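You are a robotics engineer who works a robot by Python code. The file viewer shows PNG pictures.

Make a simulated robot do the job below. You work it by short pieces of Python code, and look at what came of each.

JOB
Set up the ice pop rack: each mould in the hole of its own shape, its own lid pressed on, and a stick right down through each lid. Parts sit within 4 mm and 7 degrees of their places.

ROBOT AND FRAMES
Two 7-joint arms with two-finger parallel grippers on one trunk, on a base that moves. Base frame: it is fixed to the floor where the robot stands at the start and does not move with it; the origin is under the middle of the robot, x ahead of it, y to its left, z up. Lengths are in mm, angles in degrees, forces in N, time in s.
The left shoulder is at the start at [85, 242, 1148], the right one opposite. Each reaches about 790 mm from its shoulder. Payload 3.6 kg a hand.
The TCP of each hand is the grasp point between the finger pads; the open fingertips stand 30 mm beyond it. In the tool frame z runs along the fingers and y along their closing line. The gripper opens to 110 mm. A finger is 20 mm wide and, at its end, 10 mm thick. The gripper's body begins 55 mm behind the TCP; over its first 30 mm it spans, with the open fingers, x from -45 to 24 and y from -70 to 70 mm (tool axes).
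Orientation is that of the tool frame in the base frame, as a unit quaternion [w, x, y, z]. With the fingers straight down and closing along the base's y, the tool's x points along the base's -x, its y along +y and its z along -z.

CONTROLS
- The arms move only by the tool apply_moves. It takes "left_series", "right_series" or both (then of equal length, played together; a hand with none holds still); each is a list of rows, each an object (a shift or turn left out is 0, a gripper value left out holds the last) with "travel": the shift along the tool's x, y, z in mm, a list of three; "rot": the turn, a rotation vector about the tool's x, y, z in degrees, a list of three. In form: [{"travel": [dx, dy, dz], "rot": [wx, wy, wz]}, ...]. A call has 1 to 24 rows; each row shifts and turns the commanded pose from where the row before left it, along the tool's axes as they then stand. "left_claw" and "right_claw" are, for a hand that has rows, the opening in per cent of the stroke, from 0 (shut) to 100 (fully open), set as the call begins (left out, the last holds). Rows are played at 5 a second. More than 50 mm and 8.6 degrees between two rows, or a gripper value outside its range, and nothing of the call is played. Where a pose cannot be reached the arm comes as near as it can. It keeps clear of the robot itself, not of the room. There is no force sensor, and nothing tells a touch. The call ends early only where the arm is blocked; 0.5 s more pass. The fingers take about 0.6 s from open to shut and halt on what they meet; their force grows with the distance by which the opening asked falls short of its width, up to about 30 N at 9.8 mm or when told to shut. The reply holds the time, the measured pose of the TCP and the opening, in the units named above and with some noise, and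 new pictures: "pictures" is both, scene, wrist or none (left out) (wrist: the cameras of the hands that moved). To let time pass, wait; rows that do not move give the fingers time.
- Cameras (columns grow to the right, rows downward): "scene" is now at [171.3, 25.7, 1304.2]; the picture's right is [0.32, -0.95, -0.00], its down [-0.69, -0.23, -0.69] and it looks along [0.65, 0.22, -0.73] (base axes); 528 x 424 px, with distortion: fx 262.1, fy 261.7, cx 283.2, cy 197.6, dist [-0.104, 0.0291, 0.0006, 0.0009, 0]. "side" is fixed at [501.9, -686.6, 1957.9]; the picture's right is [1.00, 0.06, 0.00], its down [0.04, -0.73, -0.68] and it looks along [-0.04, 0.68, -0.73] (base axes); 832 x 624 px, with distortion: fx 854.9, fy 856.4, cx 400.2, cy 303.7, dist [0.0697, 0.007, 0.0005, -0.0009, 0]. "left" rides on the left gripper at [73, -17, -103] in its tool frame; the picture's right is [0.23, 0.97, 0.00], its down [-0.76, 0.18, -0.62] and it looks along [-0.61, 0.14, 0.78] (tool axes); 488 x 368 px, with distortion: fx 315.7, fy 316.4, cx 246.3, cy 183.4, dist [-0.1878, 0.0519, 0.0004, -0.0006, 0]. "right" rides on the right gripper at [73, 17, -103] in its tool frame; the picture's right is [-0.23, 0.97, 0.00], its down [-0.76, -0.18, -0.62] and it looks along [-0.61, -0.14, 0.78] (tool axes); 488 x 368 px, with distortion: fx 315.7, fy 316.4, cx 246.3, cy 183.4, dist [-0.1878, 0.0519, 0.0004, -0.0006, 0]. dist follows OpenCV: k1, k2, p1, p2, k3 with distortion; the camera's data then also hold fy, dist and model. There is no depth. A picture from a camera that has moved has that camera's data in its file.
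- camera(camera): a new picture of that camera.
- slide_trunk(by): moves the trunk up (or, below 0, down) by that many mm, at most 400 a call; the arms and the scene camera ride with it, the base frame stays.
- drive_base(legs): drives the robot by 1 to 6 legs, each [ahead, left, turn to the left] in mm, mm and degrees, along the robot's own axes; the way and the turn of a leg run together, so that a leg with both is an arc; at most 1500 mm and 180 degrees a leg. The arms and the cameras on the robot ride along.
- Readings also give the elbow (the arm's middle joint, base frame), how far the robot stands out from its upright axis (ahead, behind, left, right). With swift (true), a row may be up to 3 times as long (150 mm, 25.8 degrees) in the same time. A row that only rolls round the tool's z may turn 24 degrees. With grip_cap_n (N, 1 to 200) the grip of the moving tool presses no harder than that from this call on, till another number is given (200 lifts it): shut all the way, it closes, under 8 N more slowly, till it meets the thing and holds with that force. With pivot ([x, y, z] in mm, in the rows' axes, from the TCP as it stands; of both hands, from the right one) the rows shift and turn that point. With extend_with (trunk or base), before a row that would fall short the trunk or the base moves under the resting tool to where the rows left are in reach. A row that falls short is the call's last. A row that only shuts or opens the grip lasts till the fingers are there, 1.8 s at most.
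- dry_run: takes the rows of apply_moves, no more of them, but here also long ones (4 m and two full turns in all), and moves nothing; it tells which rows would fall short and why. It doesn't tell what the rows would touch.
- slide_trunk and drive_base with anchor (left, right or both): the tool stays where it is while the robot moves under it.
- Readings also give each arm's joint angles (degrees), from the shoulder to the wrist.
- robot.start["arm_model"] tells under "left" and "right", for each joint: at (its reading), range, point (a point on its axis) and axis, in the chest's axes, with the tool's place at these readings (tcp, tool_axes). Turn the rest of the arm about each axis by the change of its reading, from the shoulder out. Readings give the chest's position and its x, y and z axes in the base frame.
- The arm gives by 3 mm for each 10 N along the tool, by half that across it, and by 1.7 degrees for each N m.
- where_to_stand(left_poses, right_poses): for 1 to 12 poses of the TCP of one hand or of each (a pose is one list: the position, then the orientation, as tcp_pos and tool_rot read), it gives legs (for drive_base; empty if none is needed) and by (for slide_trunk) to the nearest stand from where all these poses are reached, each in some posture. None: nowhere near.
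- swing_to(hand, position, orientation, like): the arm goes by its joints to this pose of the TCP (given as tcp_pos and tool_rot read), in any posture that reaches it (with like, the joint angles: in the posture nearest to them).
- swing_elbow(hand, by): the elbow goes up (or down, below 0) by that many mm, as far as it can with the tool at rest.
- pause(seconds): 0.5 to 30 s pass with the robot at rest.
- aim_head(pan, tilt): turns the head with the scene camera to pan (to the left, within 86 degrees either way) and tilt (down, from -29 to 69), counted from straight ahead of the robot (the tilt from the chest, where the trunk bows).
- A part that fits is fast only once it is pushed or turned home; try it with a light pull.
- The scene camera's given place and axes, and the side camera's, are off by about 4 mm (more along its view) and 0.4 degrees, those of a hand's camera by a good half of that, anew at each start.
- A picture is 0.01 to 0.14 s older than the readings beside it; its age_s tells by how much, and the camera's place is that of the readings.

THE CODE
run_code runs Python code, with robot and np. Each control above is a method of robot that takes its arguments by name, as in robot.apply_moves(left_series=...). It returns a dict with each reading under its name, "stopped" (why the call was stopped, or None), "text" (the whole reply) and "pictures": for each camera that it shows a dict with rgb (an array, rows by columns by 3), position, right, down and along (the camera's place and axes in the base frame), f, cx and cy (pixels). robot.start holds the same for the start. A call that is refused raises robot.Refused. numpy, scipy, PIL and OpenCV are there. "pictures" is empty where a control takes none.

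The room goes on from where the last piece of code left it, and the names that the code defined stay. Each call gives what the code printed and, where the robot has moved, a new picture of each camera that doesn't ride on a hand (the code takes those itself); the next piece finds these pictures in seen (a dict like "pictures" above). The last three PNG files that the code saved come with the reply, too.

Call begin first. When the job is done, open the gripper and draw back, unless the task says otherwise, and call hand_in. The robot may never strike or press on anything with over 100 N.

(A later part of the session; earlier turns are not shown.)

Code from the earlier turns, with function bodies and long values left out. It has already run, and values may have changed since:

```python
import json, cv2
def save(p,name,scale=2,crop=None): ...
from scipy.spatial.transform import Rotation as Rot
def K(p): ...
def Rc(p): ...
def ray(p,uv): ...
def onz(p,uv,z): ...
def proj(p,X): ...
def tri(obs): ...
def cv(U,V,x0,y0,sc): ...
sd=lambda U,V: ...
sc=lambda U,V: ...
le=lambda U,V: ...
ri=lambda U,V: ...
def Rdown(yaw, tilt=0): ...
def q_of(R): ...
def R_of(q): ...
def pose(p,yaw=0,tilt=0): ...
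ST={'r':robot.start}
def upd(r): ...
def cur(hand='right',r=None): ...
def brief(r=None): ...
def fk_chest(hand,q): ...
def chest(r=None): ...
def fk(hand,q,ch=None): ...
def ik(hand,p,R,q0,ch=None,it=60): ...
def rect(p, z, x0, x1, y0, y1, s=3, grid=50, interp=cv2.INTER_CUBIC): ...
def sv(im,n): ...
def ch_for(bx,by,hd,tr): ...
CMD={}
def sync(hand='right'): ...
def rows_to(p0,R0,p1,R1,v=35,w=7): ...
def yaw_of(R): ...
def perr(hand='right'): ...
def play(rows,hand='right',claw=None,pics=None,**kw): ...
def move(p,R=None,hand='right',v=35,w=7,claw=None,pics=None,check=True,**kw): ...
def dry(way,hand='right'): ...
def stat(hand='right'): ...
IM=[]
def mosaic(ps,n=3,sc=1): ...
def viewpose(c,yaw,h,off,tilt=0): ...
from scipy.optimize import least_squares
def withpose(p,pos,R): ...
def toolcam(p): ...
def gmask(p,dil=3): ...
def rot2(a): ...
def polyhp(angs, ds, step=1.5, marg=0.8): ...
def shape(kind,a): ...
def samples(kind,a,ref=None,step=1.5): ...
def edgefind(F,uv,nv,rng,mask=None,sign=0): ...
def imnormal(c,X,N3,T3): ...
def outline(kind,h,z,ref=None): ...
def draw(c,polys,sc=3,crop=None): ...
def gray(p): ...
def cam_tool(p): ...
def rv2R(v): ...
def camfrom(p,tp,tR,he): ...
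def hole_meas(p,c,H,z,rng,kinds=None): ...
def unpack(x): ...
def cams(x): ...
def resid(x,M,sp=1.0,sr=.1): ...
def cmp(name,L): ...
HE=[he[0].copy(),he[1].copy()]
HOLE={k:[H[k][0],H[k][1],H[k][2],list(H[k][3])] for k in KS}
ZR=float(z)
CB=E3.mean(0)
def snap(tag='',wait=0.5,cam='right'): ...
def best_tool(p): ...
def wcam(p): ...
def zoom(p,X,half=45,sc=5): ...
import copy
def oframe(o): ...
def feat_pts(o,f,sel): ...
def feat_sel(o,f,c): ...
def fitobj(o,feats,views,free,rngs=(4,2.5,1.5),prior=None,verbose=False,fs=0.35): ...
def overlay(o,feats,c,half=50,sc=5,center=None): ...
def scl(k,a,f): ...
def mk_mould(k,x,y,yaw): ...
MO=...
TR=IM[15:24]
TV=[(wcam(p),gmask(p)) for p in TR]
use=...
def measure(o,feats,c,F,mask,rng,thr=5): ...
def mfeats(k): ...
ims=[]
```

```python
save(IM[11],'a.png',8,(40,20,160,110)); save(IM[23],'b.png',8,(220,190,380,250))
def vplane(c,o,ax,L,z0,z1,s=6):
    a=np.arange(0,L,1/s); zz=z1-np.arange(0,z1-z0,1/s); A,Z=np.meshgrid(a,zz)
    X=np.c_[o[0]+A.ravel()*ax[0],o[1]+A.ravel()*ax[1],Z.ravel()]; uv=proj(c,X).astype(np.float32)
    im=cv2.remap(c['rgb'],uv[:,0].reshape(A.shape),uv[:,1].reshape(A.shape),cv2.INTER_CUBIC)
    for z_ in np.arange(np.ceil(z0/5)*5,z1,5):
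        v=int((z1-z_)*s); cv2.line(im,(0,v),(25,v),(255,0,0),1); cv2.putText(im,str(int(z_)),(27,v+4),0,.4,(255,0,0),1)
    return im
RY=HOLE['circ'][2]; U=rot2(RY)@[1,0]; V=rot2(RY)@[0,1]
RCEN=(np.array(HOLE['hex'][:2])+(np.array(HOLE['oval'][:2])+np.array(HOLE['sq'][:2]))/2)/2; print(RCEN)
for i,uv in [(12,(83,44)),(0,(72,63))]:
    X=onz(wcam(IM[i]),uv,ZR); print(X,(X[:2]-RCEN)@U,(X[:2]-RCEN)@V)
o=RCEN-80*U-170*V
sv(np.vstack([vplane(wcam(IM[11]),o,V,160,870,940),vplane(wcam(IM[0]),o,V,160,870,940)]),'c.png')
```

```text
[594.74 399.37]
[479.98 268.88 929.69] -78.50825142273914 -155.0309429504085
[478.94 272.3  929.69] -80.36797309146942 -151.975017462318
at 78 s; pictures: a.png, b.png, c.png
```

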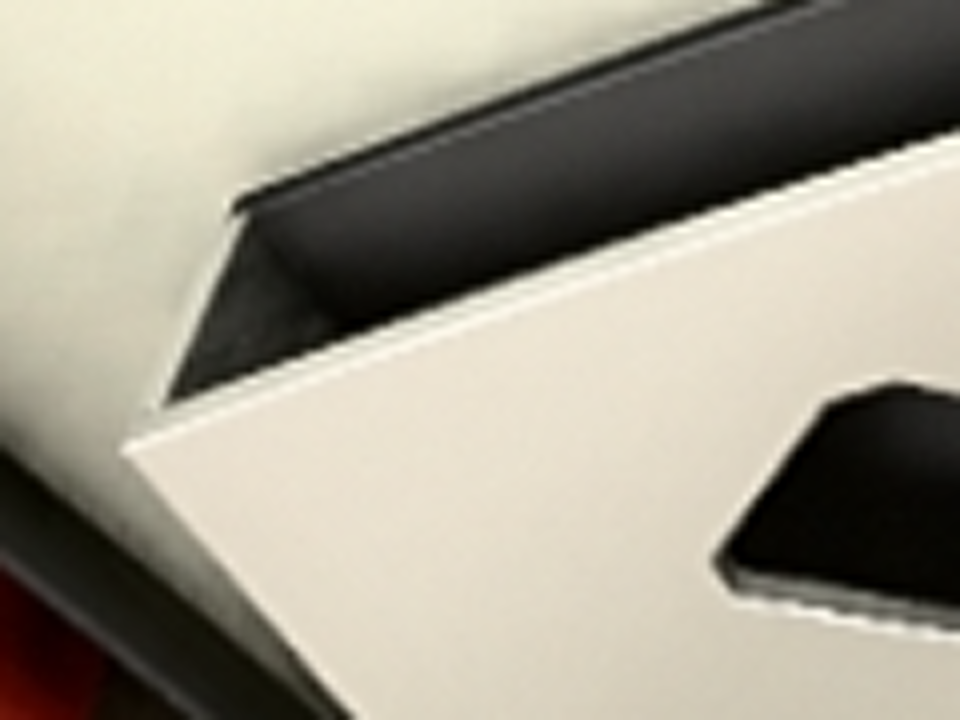

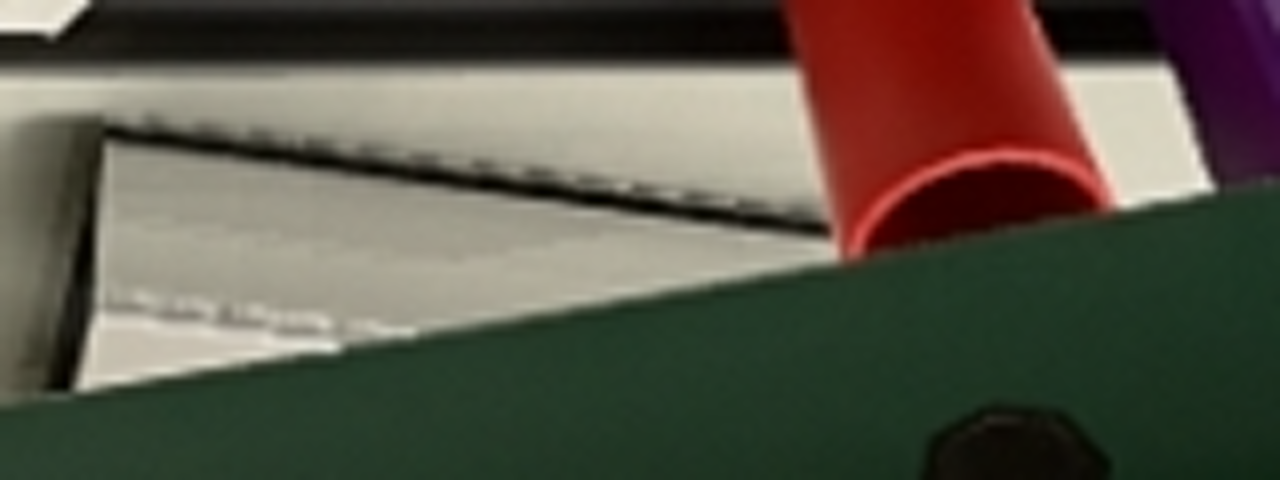

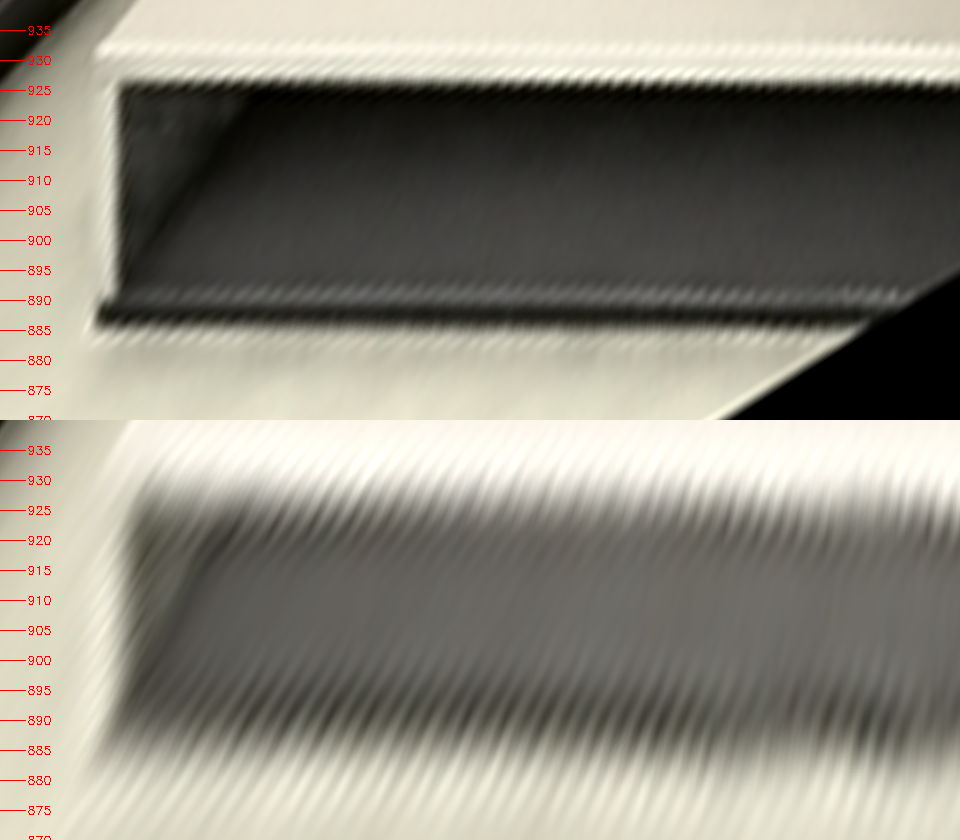

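```python
ZM=969.0
for k in MO:
    o=MO[k]; o['p'][2]=ZM; o['zb']=[-82.]
    if k=='rect': o['so']=[25.3,13.7,2.8]; o['si']=[21.6,11.6,2.5]
    o['sb']=scl(k,o['so'],.865)
def rel(o,tp,tR):
    p,R=oframe(o); return tR.T@(p-tp),tR.T@R
def setrel(o,r_,tp,tR):
    o=copy.deepcopy(o); p=tp+tR@r_[0]; R=tR@r_[1]; o['p']=list(p)
    zc=R[:,2]; ax=np.cross([0,0,1],zc); s_=np.linalg.norm(ax); tv=np.degrees(ax/s_*np.arctan2(s_,zc[2])) if s_>1e-9 else np.zeros(3)
    Ry=rv2R(tv).T@R; o['tilt']=list(tv[:2]); o['yaw']=[np.degrees(np.arctan2(Ry[1,0],Ry[0,0]))]; return o
def goto(p,R=None,**kw):
    """move so that the TRUE pose (model frame) is p,R"""
    if R is None: R=rv2R(CB[3:])@CMD['right'][1]
    if np.isscalar(R): R=Rdown(R)
    return move(np.array(p,float)-CB[:3],rv2R(CB[3:]).T@R,**kw)
def nowp(): return CMD['right'][0]+CB[:3]
def nowyaw(): return ST.get('yaw',None)
YAW=[-260.]
def travel(p,yaw,v=35,w=7,claw=None,**kw):
    """straight move with explicit (unwrapped) yaw"""
    p0=nowp(); y0=YAW[0]; n=max(1,int(np.ceil(abs(yaw-y0)/150))); p=np.array(p,float)
    for i in range(1,n+1):
        r=goto(p0+(p-p0)*i/n,y0+(yaw-y0)*i/n,v=v,w=w,claw=claw,**kw)
    YAW[0]=yaw; return r
def claw(wmm,n=1,**kw):
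    return play([{'travel':[0,0,0]}]*n,claw=np.clip(wmm/1.1,0,100),**kw)
def nudge(dp,dR=None,**kw):
    p,R=CMD['right']; return move(p+np.array(dp,float),R if dR is None else dR@R,**kw)
def pshow(o,keys=('p','yaw','tilt')): print(o.get('q'),*['%s %s'%(a,np.array(o[a])) for a in keys])
o=MO['dia']; psi=o['yaw'][0]+55.8-90
travel([o['p'][0],o['p'][1],1080],psi,claw=50); stat()
travel([o['p'][0],o['p'][1],1012],psi); stat()
p=snap('pre'); c=wcam(p)
o2=fitobj(o,mfeats('dia'),[(c,gmask(p))],[('p',0),('p',1),'yaw'],rngs=(3,2)); pshow(o2); print(best_tool(p)[0],nowp())
sv(overlay(o2,mfeats('dia'),c,130,3),'a.png')
```

```text
t 84.0 p [ 512.6  -19.8 1079.1] yaw -89.0 err [-1.39  0.25 -0.17] [ 0.01 -0.22 -0.07] w 54.7 q [62.1, 125.3, -54.3, 98.3, -103.6, 108.5, -116.2] elb [219.7, -38.7, 1260.8]
t 84.9 p [ 512.3  -18.5 1011.1] yaw -89.4 err [-1.69  1.55 -0.17] [ 0.01 -0.22 -0.4 ] w 54.7 q [68.7, 122.8, -67.1, 102.2, -104.7, 98.2, -109.1] elb [223.8, -49.0, 1232.4]
(14, 0.071, 0.86) p [510.64 -20.59 969.  ] yaw [-37.45] tilt [0 0]
[ 513.03  -19.57 1011.58] [ 513.77  -19.79 1012.  ]
at 85 s; pictures: scene, side, a.png
```

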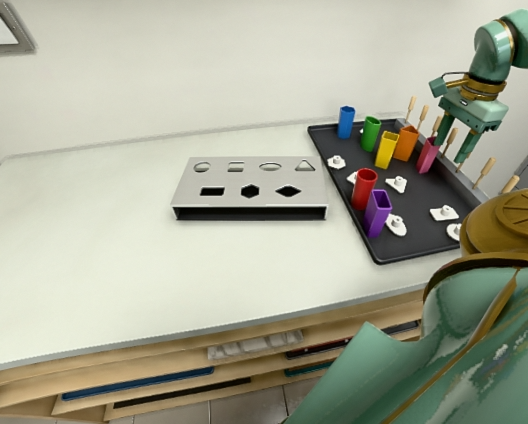

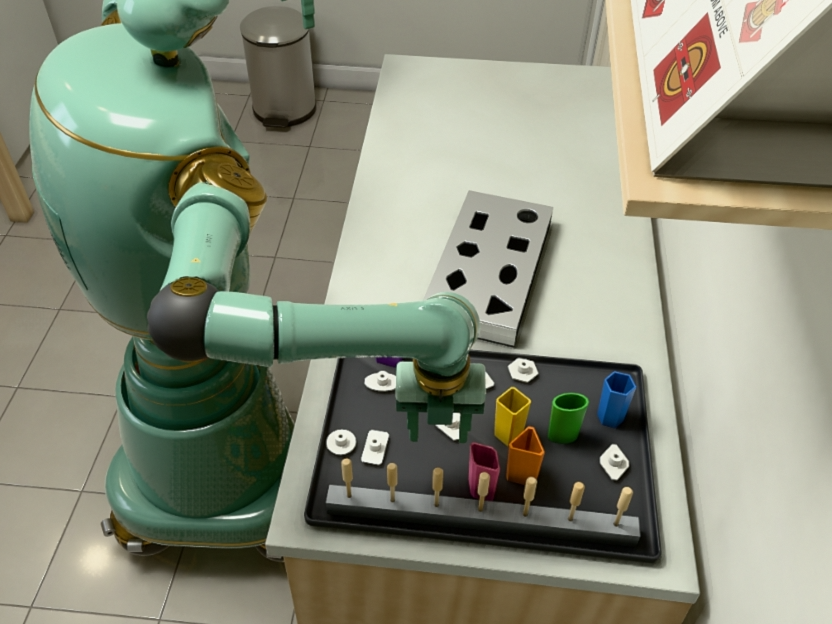

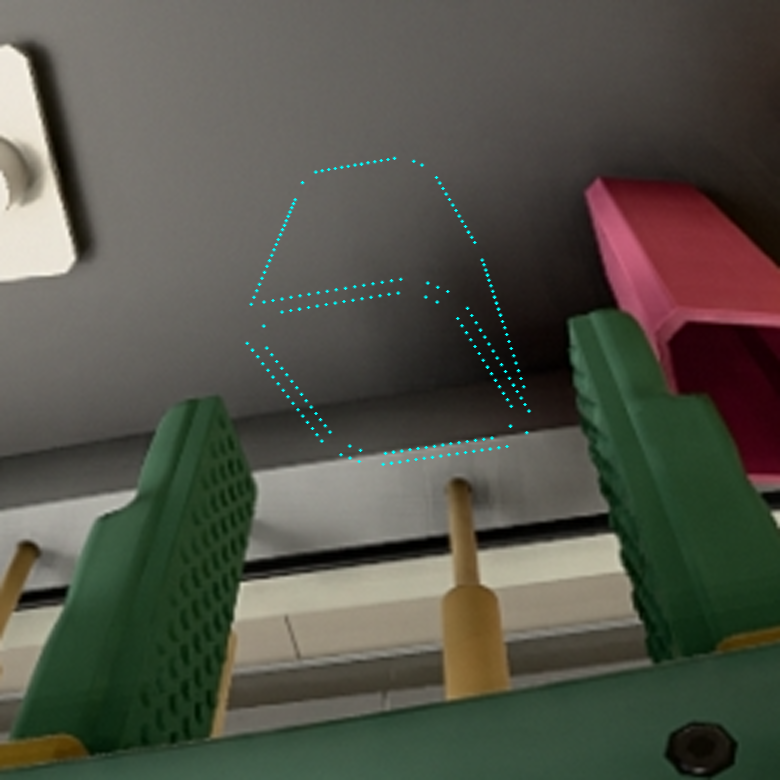

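```python
travel([514,-20,1090],psi); travel([575,10,1090],psi); stat()
p=snap('look'); c=wcam(p)
sv(rect(c,ZM,500,700,-110,100,4),'a.png')
travel([600,-20,1090],-150); p2=snap('look'); c2=wcam(p2)
sv(rect(c2,ZM,500,700,-110,100,4),'b.png')
```

```text
t 87.4 p [ 572.1    9.7 1089.7] yaw -89.4 err [-3.12 -0.04  0.43] [ 0.01 -0.06 -0.4 ] w 54.7 q [49.2, 115.1, -38.1, 88.4, -108.7, 114.6, -115.4] elb [285.6, -29.3, 1251.3]
at 91 s; pictures: scene, side, a.png, b.png
```

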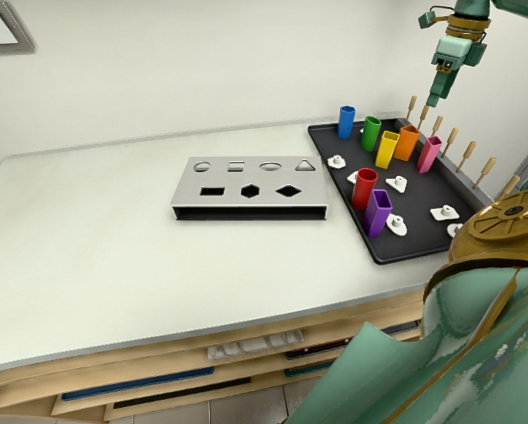

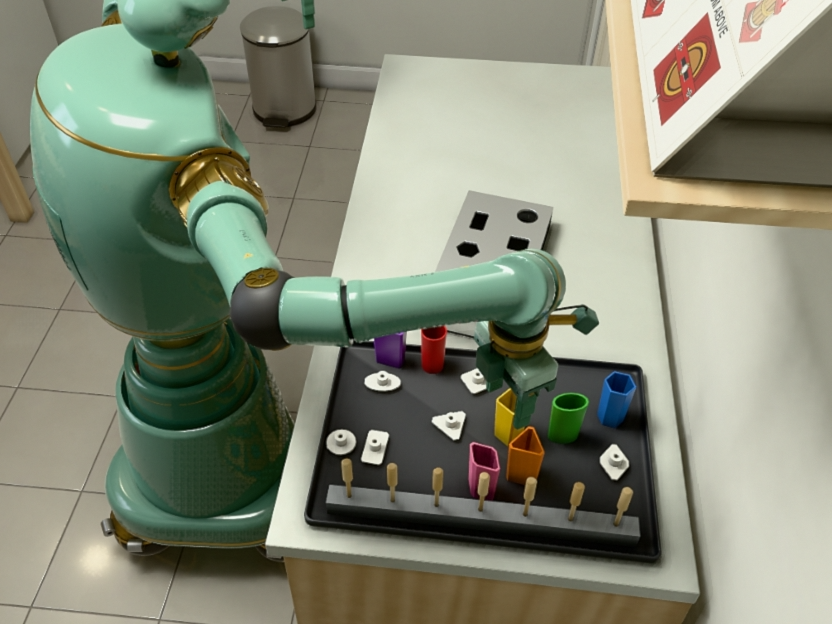

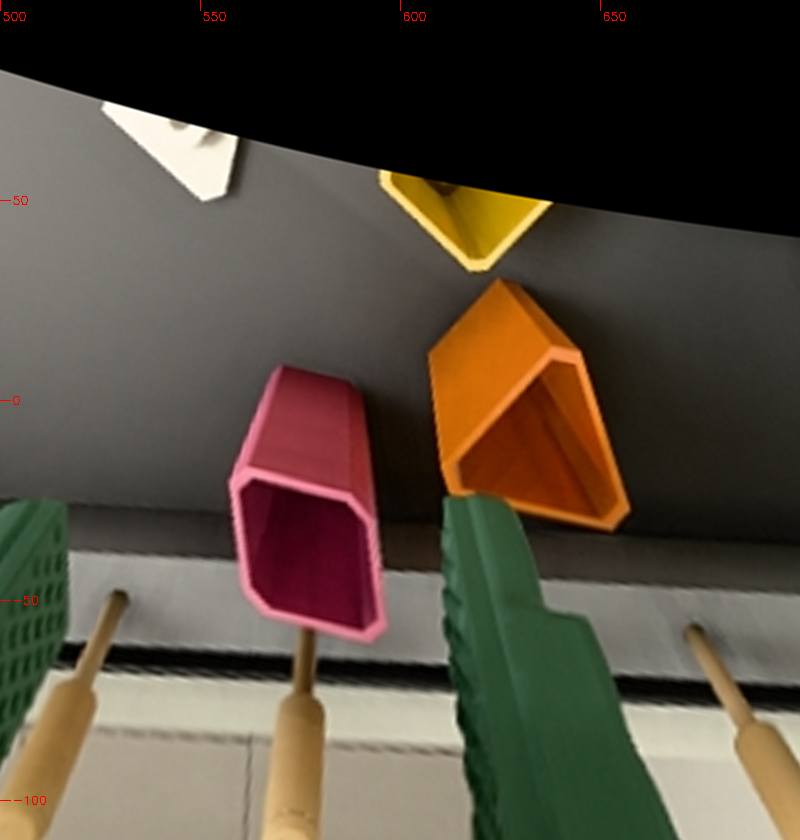

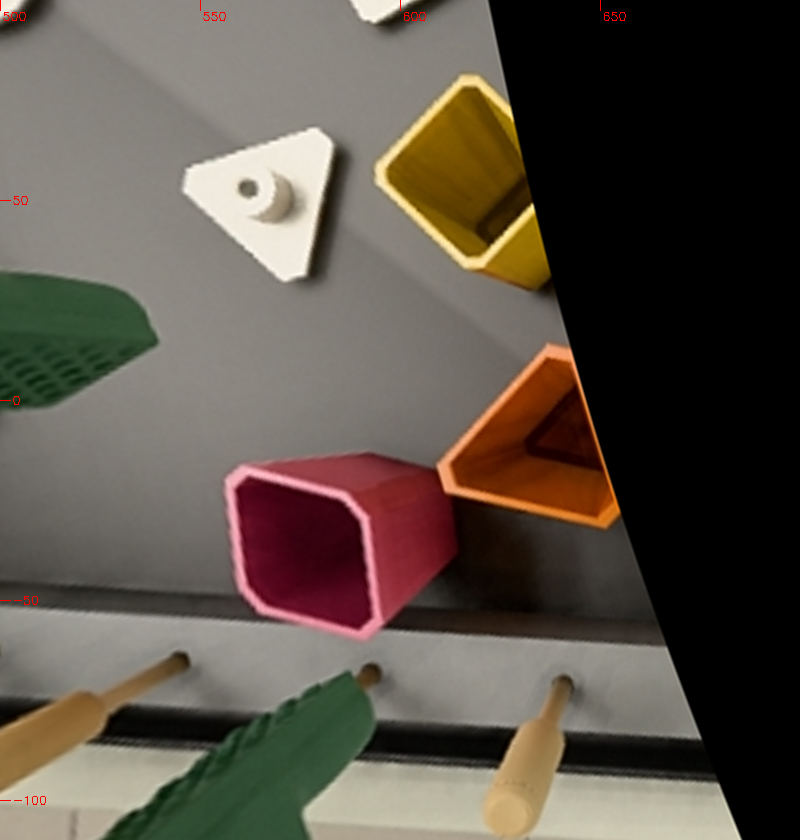

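```python
o=MO['dia']; o['p'][:2]=[576.5,-38]; o['yaw']=[-50]
MO['dia']=fitobj(o,mfeats('dia'),[(c,gmask(p)),(c2,gmask(p2))],[('p',0),('p',1),'yaw'],rngs=(4,3,2)); pshow(MO['dia'])
def grip_off(k,o,g):
    if k=='tri': return rot2(o['yaw'][0]+g)@[(o['so'][1]-o['so'][0])/2,0]
    return np.zeros(2)
def grip_w(k,o,g):
    V_,_=shape(k,o['so']); d=V_@(rot2(g)@[1,0]); return d.max()-d.min()
def near_ang(a,ref,m=360): return ref+(a-ref+m/2)%m-m/2
def pre_mould(k,g,psi_hint,extra=16):
    o=MO[k]; psi=near_ang(o['yaw'][0]+g-90,psi_hint,180); xy=np.array(o['p'][:2])+grip_off(k,o,g)
    p0=nowp()
    if p0[2]<1070: travel([p0[0],p0[1],1075],YAW[0])
    travel([*xy,1075],psi,claw=(grip_w(k,o,g)+extra)/1.1); travel([*xy,1010],psi); stat()
    p=snap('pre'); c=wcam(p)
    o2=fitobj(o,mfeats(k),[(c,gmask(p))],[('p',0),('p',1)]+([] if k=='circ' else ['yaw']),rngs=(3,2)); pshow(o2)
    sv(overlay(o2,mfeats(k),c,110,3),'a.png')
    ok=o2['q'][0]>70 and o2['q'][1]<.6 and np.linalg.norm(np.array(o2['p'])-o['p'])<3
    tp,tR=best_tool(p); d=np.array(o2['p'][:2])+grip_off(k,o2,g)-tp[:2]; dy=near_ang(o2['yaw'][0]+g-90-yaw_of(tR),0,180) if k!='circ' else 0
    print('ok',ok,'corr',d,round(dy,2),'z est',tp[2]); return ok,o2,d,dy,p
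ok,o2,d,dy,p=pre_mould('sq',0,-224)
o3=fitobj(o2,mfeats('sq'),[(wcam(p),gmask(p))],['p','yaw','zb'],rngs=(3,2)); pshow(o3,('p','yaw','zb'))
```

```text
(386, 0.322, 0.68) p [576.86 -38.54 969.  ] yaw [-48.81] tilt [0 0]
t 94.0 p [ 617.1   56.2 1009. ] yaw 136.0 err [-2.06 -0.17 -0.27] [ 0.07 -0.05 -0.14] w 53.2 q [55.6, 99.2, -43.1, 88.0, -120.6, 112.9, 28.7] elb [338.3, -24.3, 1184.2]
(183, 0.36, 0.73) p [618.61  57.47 969.  ] yaw [46.4] tilt [0 0]
ok True corr [-0.16  0.51] 0.54 z est 1010.1438950630143
(182, 0.196, 0.84) p [618.27  57.96 968.04] yaw [46.26] zb [-86.71]
at 94 s; pictures: scene, side, a.png
```

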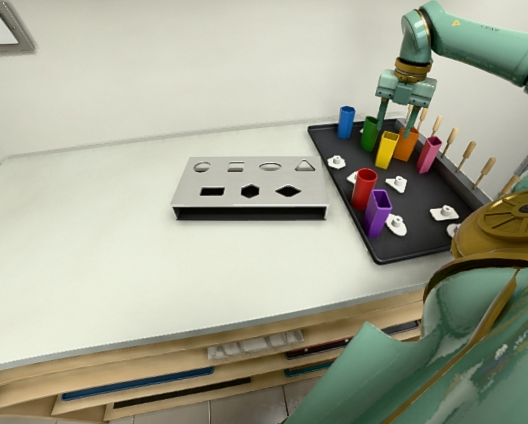

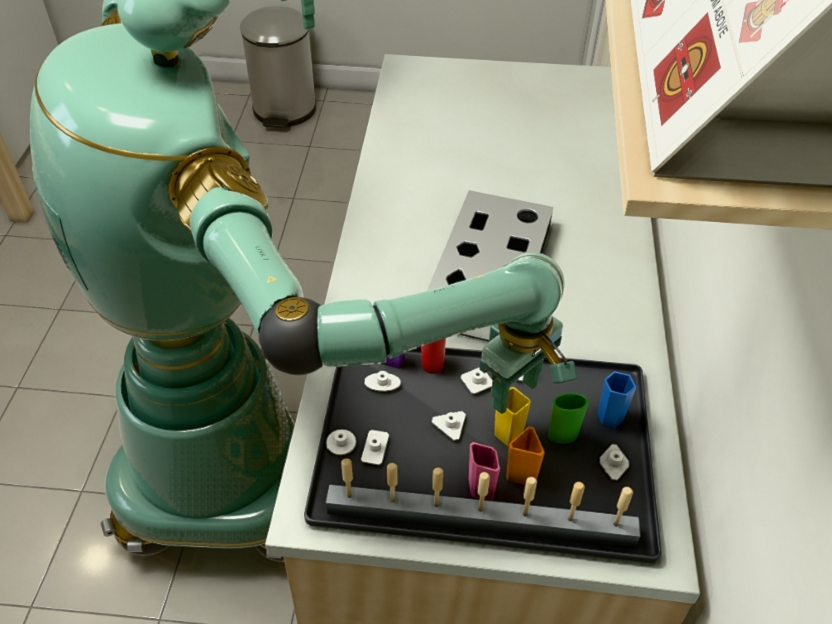

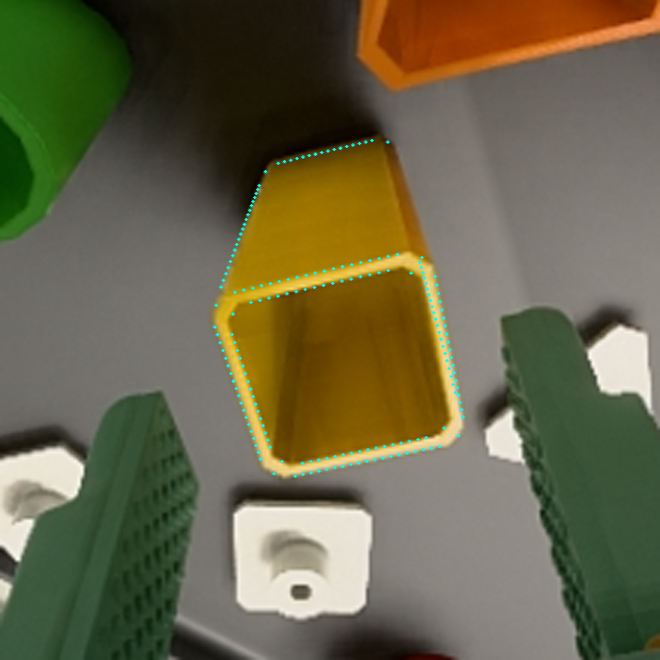

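```python
def grasp_mould(k,o2,d,dy,zg=973,N=15):
    p0=nowp(); travel([p0[0]+d[0],p0[1]+d[1],p0[2]],YAW[0]+dy); p0=nowp()
    travel([p0[0],p0[1],zg],YAW[0],v=15); pa=snap('open',0.5)
    claw(0,grip_cap_n=N); pb=snap('closed',0.5); stat()
    travel([p0[0],p0[1],zg+15],YAW[0],v=8); travel([p0[0],p0[1],1080],YAW[0],v=25); stat()
    pc=snap('held'); tp,tR=best_tool(pc)
    oh=setrel(o2,rel(o2,*best_tool(pa)),tp,tR)
    return oh,pc,pa,pb
oh,pc,pa,pb=grasp_mould('sq',o2,d,dy)
sv(mosaic([pa,pb,pc],2,1.5),'a.png')
c=wcam(pc); o4=fitobj(oh,mfeats('sq'),[(c,gmask(pc,1))],['p','yaw'],rngs=(3,2)); pshow(oh);pshow(o4); print(rel(o4,*best_tool(pc)))
sv(overlay(o4,mfeats('sq'),c,110,4),'b.png')
```

```text
t 98.3 p [618.   57.4 971.7] yaw 136.4 err [-0.99  0.52 -0.57] [ 0.01  0.1  -0.21] w 36.2 q [55.4, 99.2, -49.5, 89.0, -115.8, 103.6, 33.0] elb [336.9, -26.1, 1179.8]
t 100.4 p [ 617.4   57.3 1077.3] yaw 136.4 err [-1.59  0.42 -1.97] [ 0.01  0.1  -0.21] w 36.2 q [46.1, 97.0, -19.3, 84.2, -136.6, 135.8, 14.1] elb [351.0, -18.9, 1180.7]
(183, 0.36, 0.73) p [ 618.77   57.7  1075.35] yaw [46.44] tilt [-0.18  0.14]
(88, 0.174, 0.93) p [ 619.1    56.22 1077.27] yaw [46.51] tilt [-0.18  0.14]
(array([1.5 , 0.57, 1.55]), array([[-0., -1.,  0.],
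       [-1.,  0., -0.],
       [ 0., -0., -1.]]))
at 101 s; pictures: scene, side, a.png, b.png
```

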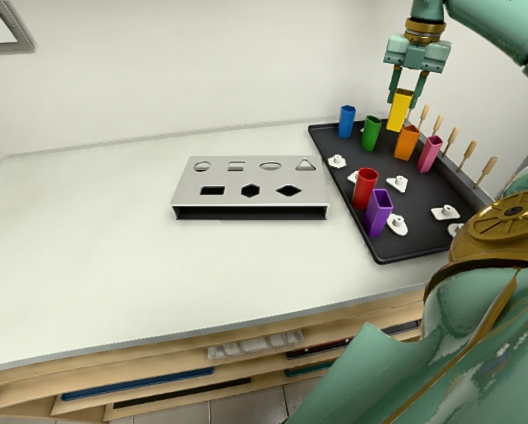

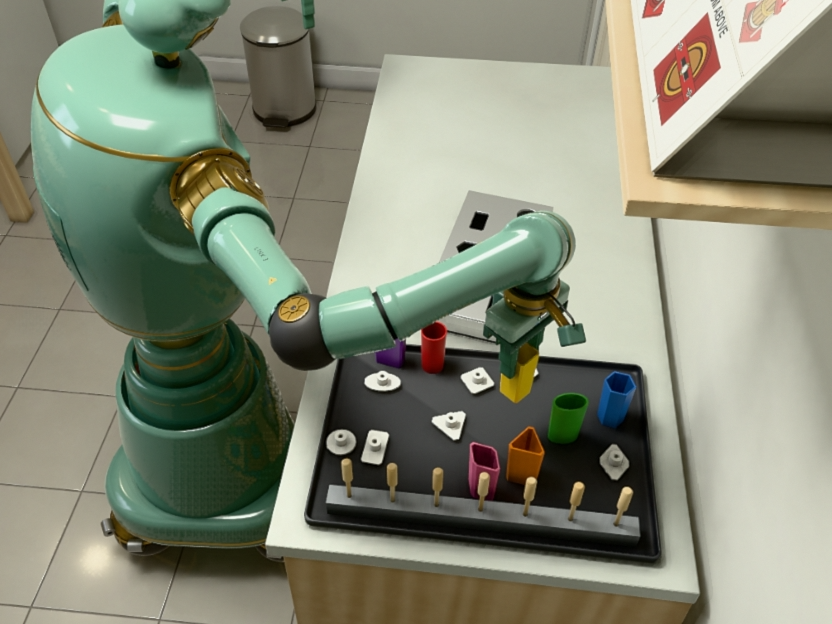

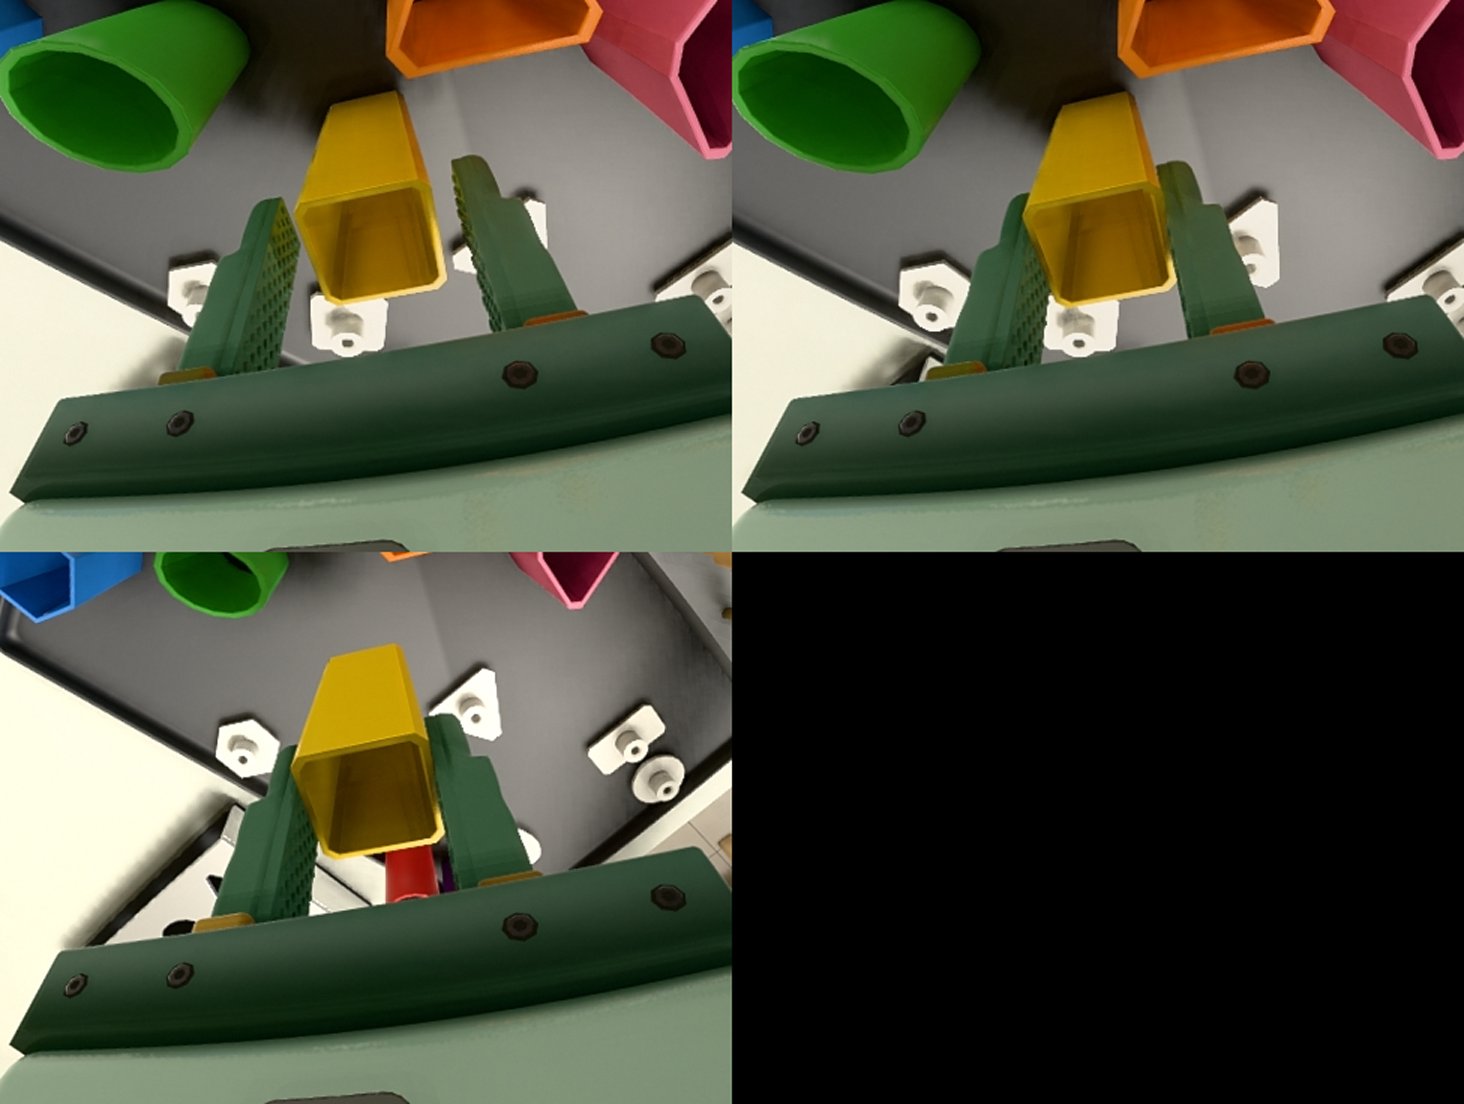

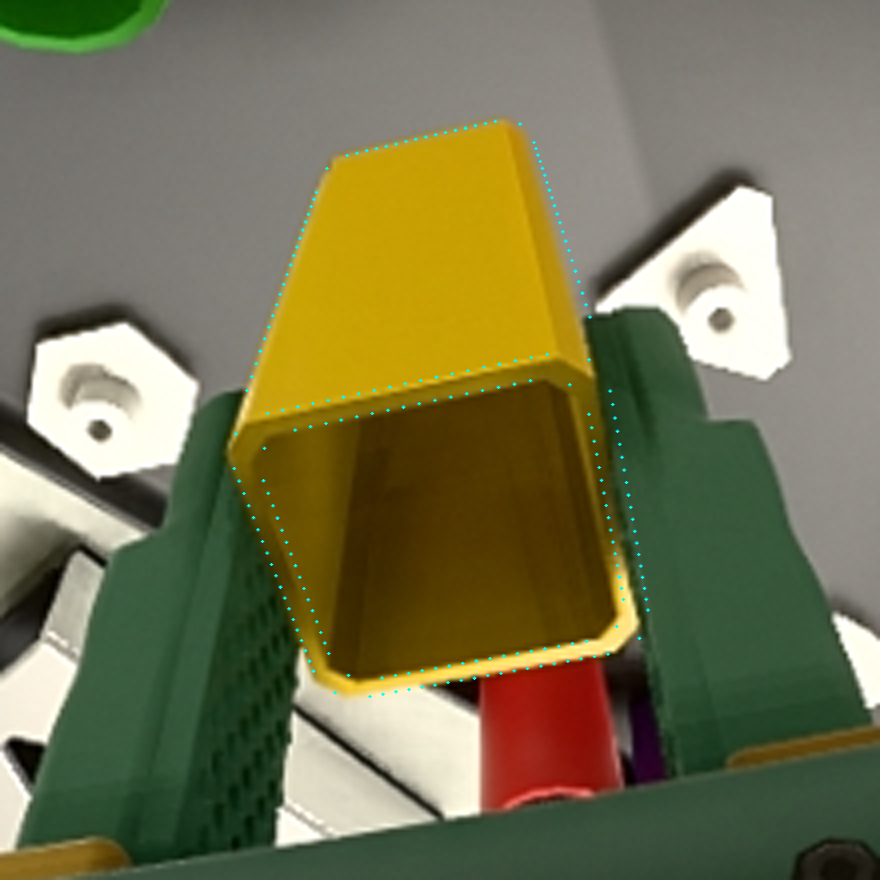

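```python
def mfeats2(k): return [('ring',k,'so','zt','far',0),('ring',k,'si','zt','near',1),('ring',k,'sb','zb','near',-2),('sil',k,'sb','zb','so','zt',.05,.8,-2)]
def gm0(p): 
    m=np.zeros(p['rgb'].shape[:2],np.uint8); cv2.fillConvexPoly(m,np.array([[0,272],[40,264],[260,232],[488,190],[488,368],[0,368]],np.int32),1); return m>0
vs=[(wcam(q_),gm0(q_)) for q_ in (p,pa)]
oo=fitobj(o2,mfeats2('sq'),vs,['p','yaw','so','si','sb','zb'],rngs=(3,2.5,2,1.5),prior={'so':1,'si':1,'sb':1,'zb':3}); pshow(oo,('p','yaw','so','si','sb','zb')); print(oo['sd'])
print('open',rel(oo,*best_tool(pa))[0])
o5=fitobj(setrel(oo,rel(oo,*best_tool(pa)),*best_tool(pc)),mfeats2('sq'),[(wcam(pc),gm0(pc))],['p','yaw','tilt'],rngs=(3,2.5,2,1.5)); pshow(o5); print(rel(o5,*best_tool(pc)))
sv(np.hstack([overlay(oo,mfeats2('sq'),vs[1][0],85,4),overlay(o5,mfeats2('sq'),wcam(pc),85,4)]),'a.png')
```

```text
(250, 0.148, 0.79) p [617.95  57.94 967.19] yaw [45.94] so [18.87  3.35] si [16.59  2.52] sb [16.24  3.09] zb [-85.91]
[0.13 0.19 0.38 0.18 0.07 0.24 0.08 0.33 0.13 0.33 0.55]
open [-0.55 -0.16  5.27]
(133, 0.129, 0.87) p [ 618.23   58.76 1073.8 ] yaw [46.1] tilt [-0.2   0.15]
(array([-0.88, -0.67,  5.01]), array([[ 0.01, -1.  ,  0.  ],
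       [-1.  , -0.01, -0.01],
       [ 0.01, -0.  , -1.  ]]))
at 101 s; pictures: a.png
```

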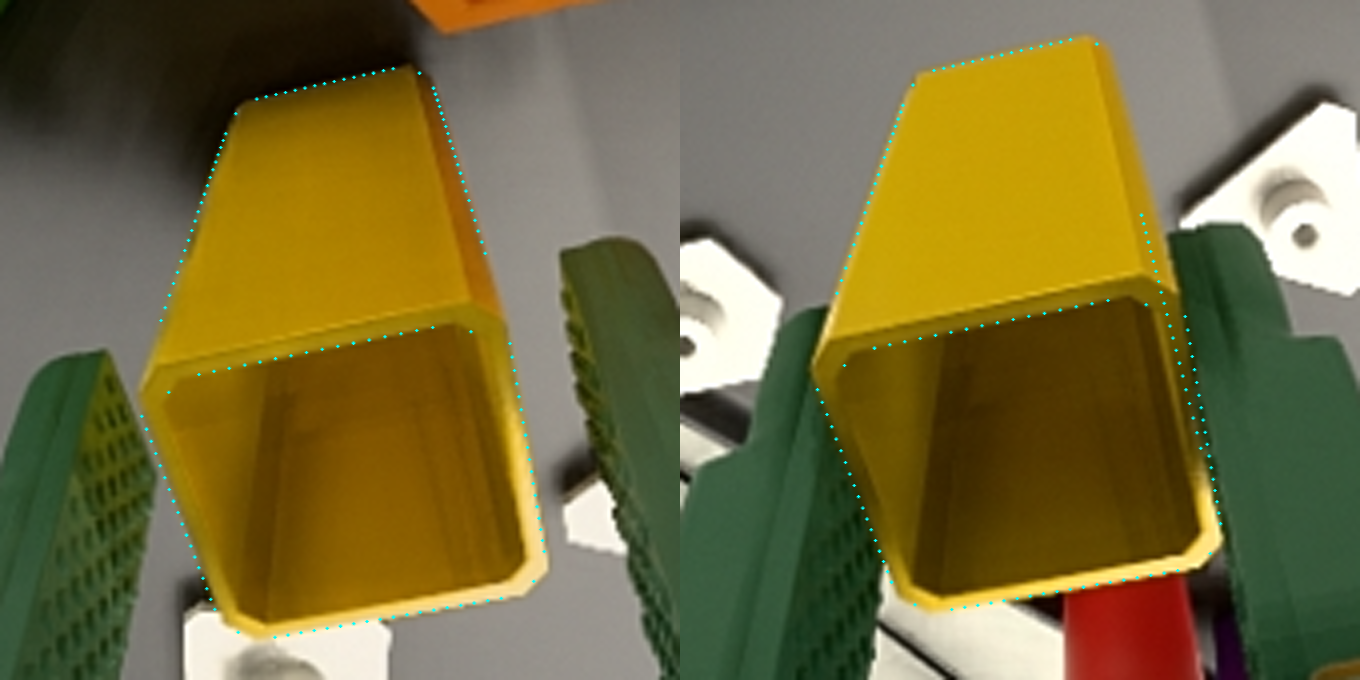

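```python
PLACED={}
def hullmask(c,Xs,dil=3):
    m=np.zeros(c['rgb'].shape[:2],np.uint8)
    for X in Xs:
        if ((X-c['position'])@Rc(c)[:,2]<15).any(): continue
        cc=(X-c['position'])@Rc(c)
        if (np.abs(cc[:,:2]/cc[:,2:]).max(1)>1.6).all(): continue
        cv2.fillConvexPoly(m,cv2.convexHull(np.round(np.clip(proj(c,X),-3000,3000)).astype(np.int32)),1)
    return cv2.dilate(m,np.ones((2*dil+1,2*dil+1),np.uint8))>0
def mhull(k,o,zmin=-1e9):
    p,R=oframe(o); A=shape(k,o['so'])[0];B=shape(k,o['sb'])[0]
    X=np.vstack([np.c_[A,np.zeros(len(A))],np.c_[B,np.full(len(B),o['zb'][0])]])@R.T+p; X[:,2]=np.maximum(X[:,2],zmin); return X
def rackfit(p,extra=[],rngs=(4,2.5,2),dof=2):
    """correction (dx,dy[,dz,dyaw]) to add to the tool estimate so that the rack model fits"""
    tp,tR=best_tool(p); d=np.zeros(4); G=gray(p)
    def cam(d): return camfrom(p,tp+d[:3],rv2R([0,0,d[3]])@tR,HE)
    m=gmask(p)|hullmask(cam(d),extra+[mhull(k,o,ZR) for k,o in PLACED.items()])
    for rng in rngs:
        c=cam(d); XX=[];UV=[];NV=[]
        for k,h in HOLE.items():
            if k in PLACED: continue
            X,N,ref=outline(k,h,ZR); T=np.c_[-N[:,1],N[:,0],N[:,2]]; e=c['position']-X
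            if ((-e)@Rc(c)[:,2]<20).any(): continue
            uv,nv=imnormal(c,X,N,T); off,st=edgefind(G,uv,nv,rng,m,1); ok=((e*N).sum(1)/e[:,2]>-.03)&(st>12)
            XX.append(X[ok]);UV.append((uv+nv*off[:,None])[ok]);NV.append(nv[ok])
        XX=np.vstack(XX);UV=np.vstack(UV);NV=np.vstack(NV)
        sig=np.array([1.,1.,.5,.1])
        sol=least_squares(lambda d:np.r_[((proj(cam(d),XX)-UV)*NV).sum(1),d/sig*.5],d,loss='cauchy',f_scale=max(.3,rng/5)); d=sol.x
    r=sol.fun[:-4]; return d,(len(r),round(float(np.median(np.abs(r))),3) if len(r) else 9),(tp+d[:3],rv2R([0,0,d[3]])@tR),cam(d)
def hover_mould(k,g,psi_hint,hold):
    """hold: (rel pos, rel R) of the mould in the tool"""
    h=HOLE[k]; sym={'sq':90,'hex':60,'tri':120}.get(k,180)
    yrel=np.degrees(np.arctan2(*((Rdown(0)@hold[1])[[1,0],0])))
    psi=psi_hint if k=='circ' else near_ang(h[2]-yrel,psi_hint,sym)
    bot=hold[0]+hold[1]@[0,0,-83.]; xy=np.array(h[:2])-(Rdown(psi)@bot)[:2]
    travel([*xy,1080],psi); travel([*xy,ZR+7+bot[2]],psi,v=20); stat()
    p=snap('hover'); oh=setrel(MO[k],hold,*best_tool(p))
    d,q,tt,c=rackfit(p,[mhull(k,oh)]); oh=setrel(MO[k],hold,*tt)
    err=np.array(h[:2])-(tt[0]+tt[1]@bot)[:2]; ey=0 if k=='circ' else near_ang(h[2]-oh['yaw'][0],0,sym)
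    print('psi %.1f'%psi,'rackfit',d,q,'err',err,round(ey,2))
    sv(draw(c,[outline(kk,hh,ZR)[0] for kk,hh in HOLE.items()]+[feat_pts(oh,f,feat_sel(oh,f,c))[0] for f in mfeats2(k)[:3]],4,(110,0,400,230)),'a.png')
    return err,ey,q,p,d
hold=(np.array([0.1,-0.4,3.5]),rel(o5,*best_tool(pc))[1]); MO['sq']['zb']=[-83.]
err,ey,q,ph,d=hover_mould('sq',0,-194,hold)
```

```text
t 104.9 p [ 644.5  426.4 1023.4] yaw 165.9 err [ 1.42 -0.4   0.94] [ 0.11 -0.02 -0.16] w 36.2 q [129.3, 43.2, -124.1, 82.0, -96.6, 96.1, 45.6] elb [481.0, 192.2, 1249.9]
psi -194.1 rackfit [ 0.96 -0.24 -0.12  0.06] (105, 0.057) err [-2.17 -0.41] -0.01
at 105 s; pictures: scene, side, a.png
```

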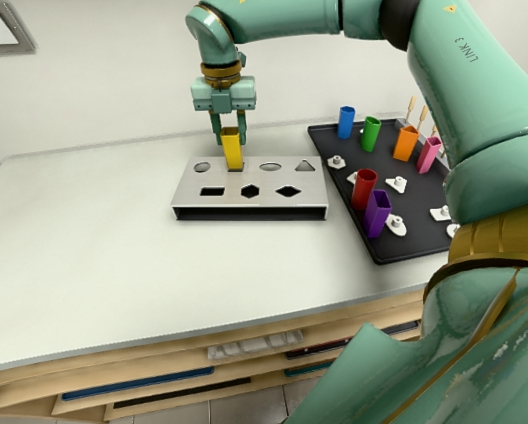

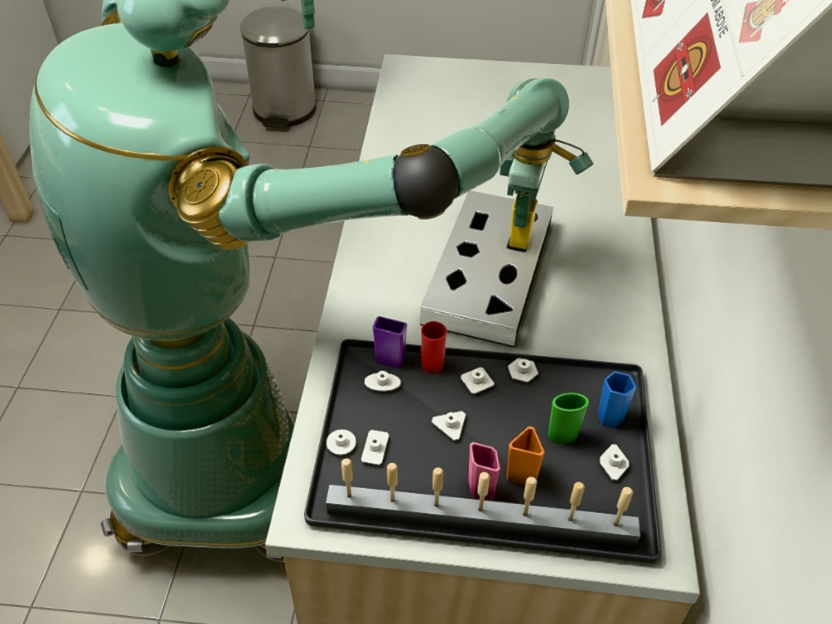

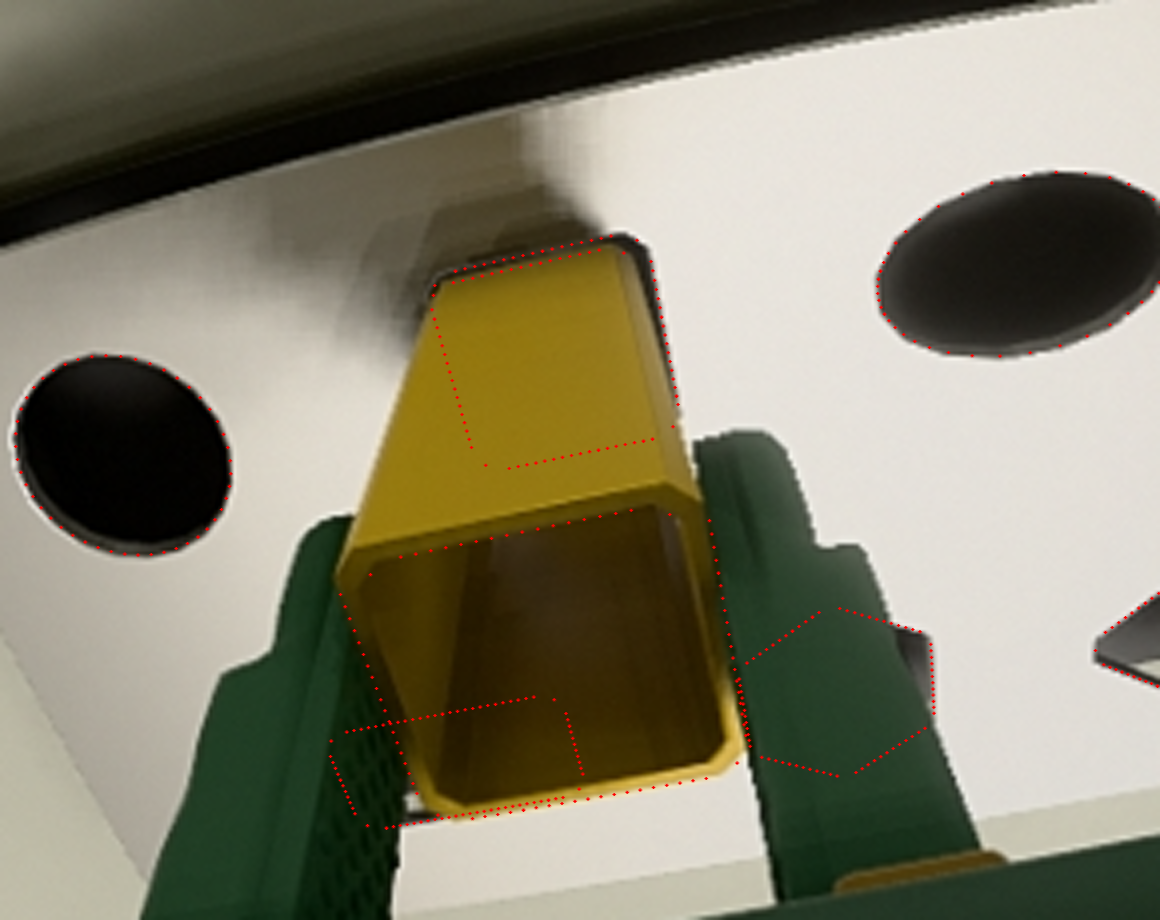

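```python
def best_tool(p):
    a=cam_tool(p); cb=p.get('CB',CB); b=p['cmd'][0]+cb[:3]; c=(p['tcp']+[.82,1.21,-.13],p['Rt'])
    m=.7*a[0]+.3*c[0]; dd=b-m; pos=m+0.3*dd*np.exp(-(dd/1.2)**2)
    R=Rot.from_matrix(np.array([a[1],c[1]])).mean([.7,.3]).as_matrix()
    return pos,R
def check_mould(k,hold,name='a.png'):
    h=HOLE[k]; sym={'sq':90,'hex':60,'tri':120}.get(k,180); bot=hold[0]+hold[1]@[0,0,-83.]
    p=snap('hover'); oh=setrel(MO[k],hold,*best_tool(p))
    d,q,tt,c=rackfit(p,[mhull(k,oh)]); oh=setrel(MO[k],hold,*tt)
    err=np.array(h[:2])-(tt[0]+tt[1]@bot)[:2]; ey=0 if k=='circ' else near_ang(h[2]-oh['yaw'][0],0,sym)
    print('rackfit',d,q,'err',err,round(ey,2),'true-now',tt[0]-nowp())
    sv(draw(c,[outline(kk,hh,ZR)[0] for kk,hh in HOLE.items()]+[feat_pts(oh,f,feat_sel(oh,f,c))[0] for f in mfeats2(k)[:3]],3,(110,0,400,230)),name)
    return err,ey,q,p,d
def shift(dx=0,dy=0,dz=0,dyaw=0,v=10):
    return travel(nowp()+[dx,dy,dz],YAW[0]+dyaw,v=v)
for i in range(2):
    err,ey,q,ph,d=check_mould('sq',hold); stat()
shift(*err,-3); err,ey,q,ph,d=check_mould('sq',hold); stat()
```

```text
rackfit [ 0.28 -0.42 -0.11  0.06] (105, 0.062) err [-2.21 -0.45] -0.02 true-now [ 2.02  0.19 -0.21]
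t 105.9 p [ 644.7  426.7 1023.6] yaw 165.9 err [ 1.62 -0.1   1.14] [ 0.11 -0.02 -0.16] w 36.2 q [129.3, 43.1, -124.1, 82.0, -96.6, 96.1, 45.5] elb [481.0, 192.2, 1249.9]
rackfit [ 0.27 -0.45 -0.12  0.06] (105, 0.051) err [-2.2  -0.43] -0.02 true-now [ 2.01  0.17 -0.23]
t 106.4 p [ 644.7  426.7 1023.5] yaw 165.9 err [ 1.62 -0.1   1.04] [ 0.11 -0.02 -0.16] w 36.2 q [129.3, 43.1, -124.1, 82.0, -96.6, 96.1, 45.5] elb [481.0, 192.2, 1249.9]
rackfit [ 0.73 -0.65 -0.21  0.07] (105, 0.056) err [-0.09 -0.1 ] -0.02 true-now [2.09 0.27 0.27]
t 107.5 p [ 641.6  426.2 1020.3] yaw 165.9 err [ 0.71 -0.16  0.84] [ 0.11 -0.02 -0.16] w 36.2 q [129.2, 43.5, -124.1, 82.8, -96.8, 95.7, 46.2] elb [475.8, 187.8, 1249.2]
at 108 s; pictures: scene, side, a.png
```

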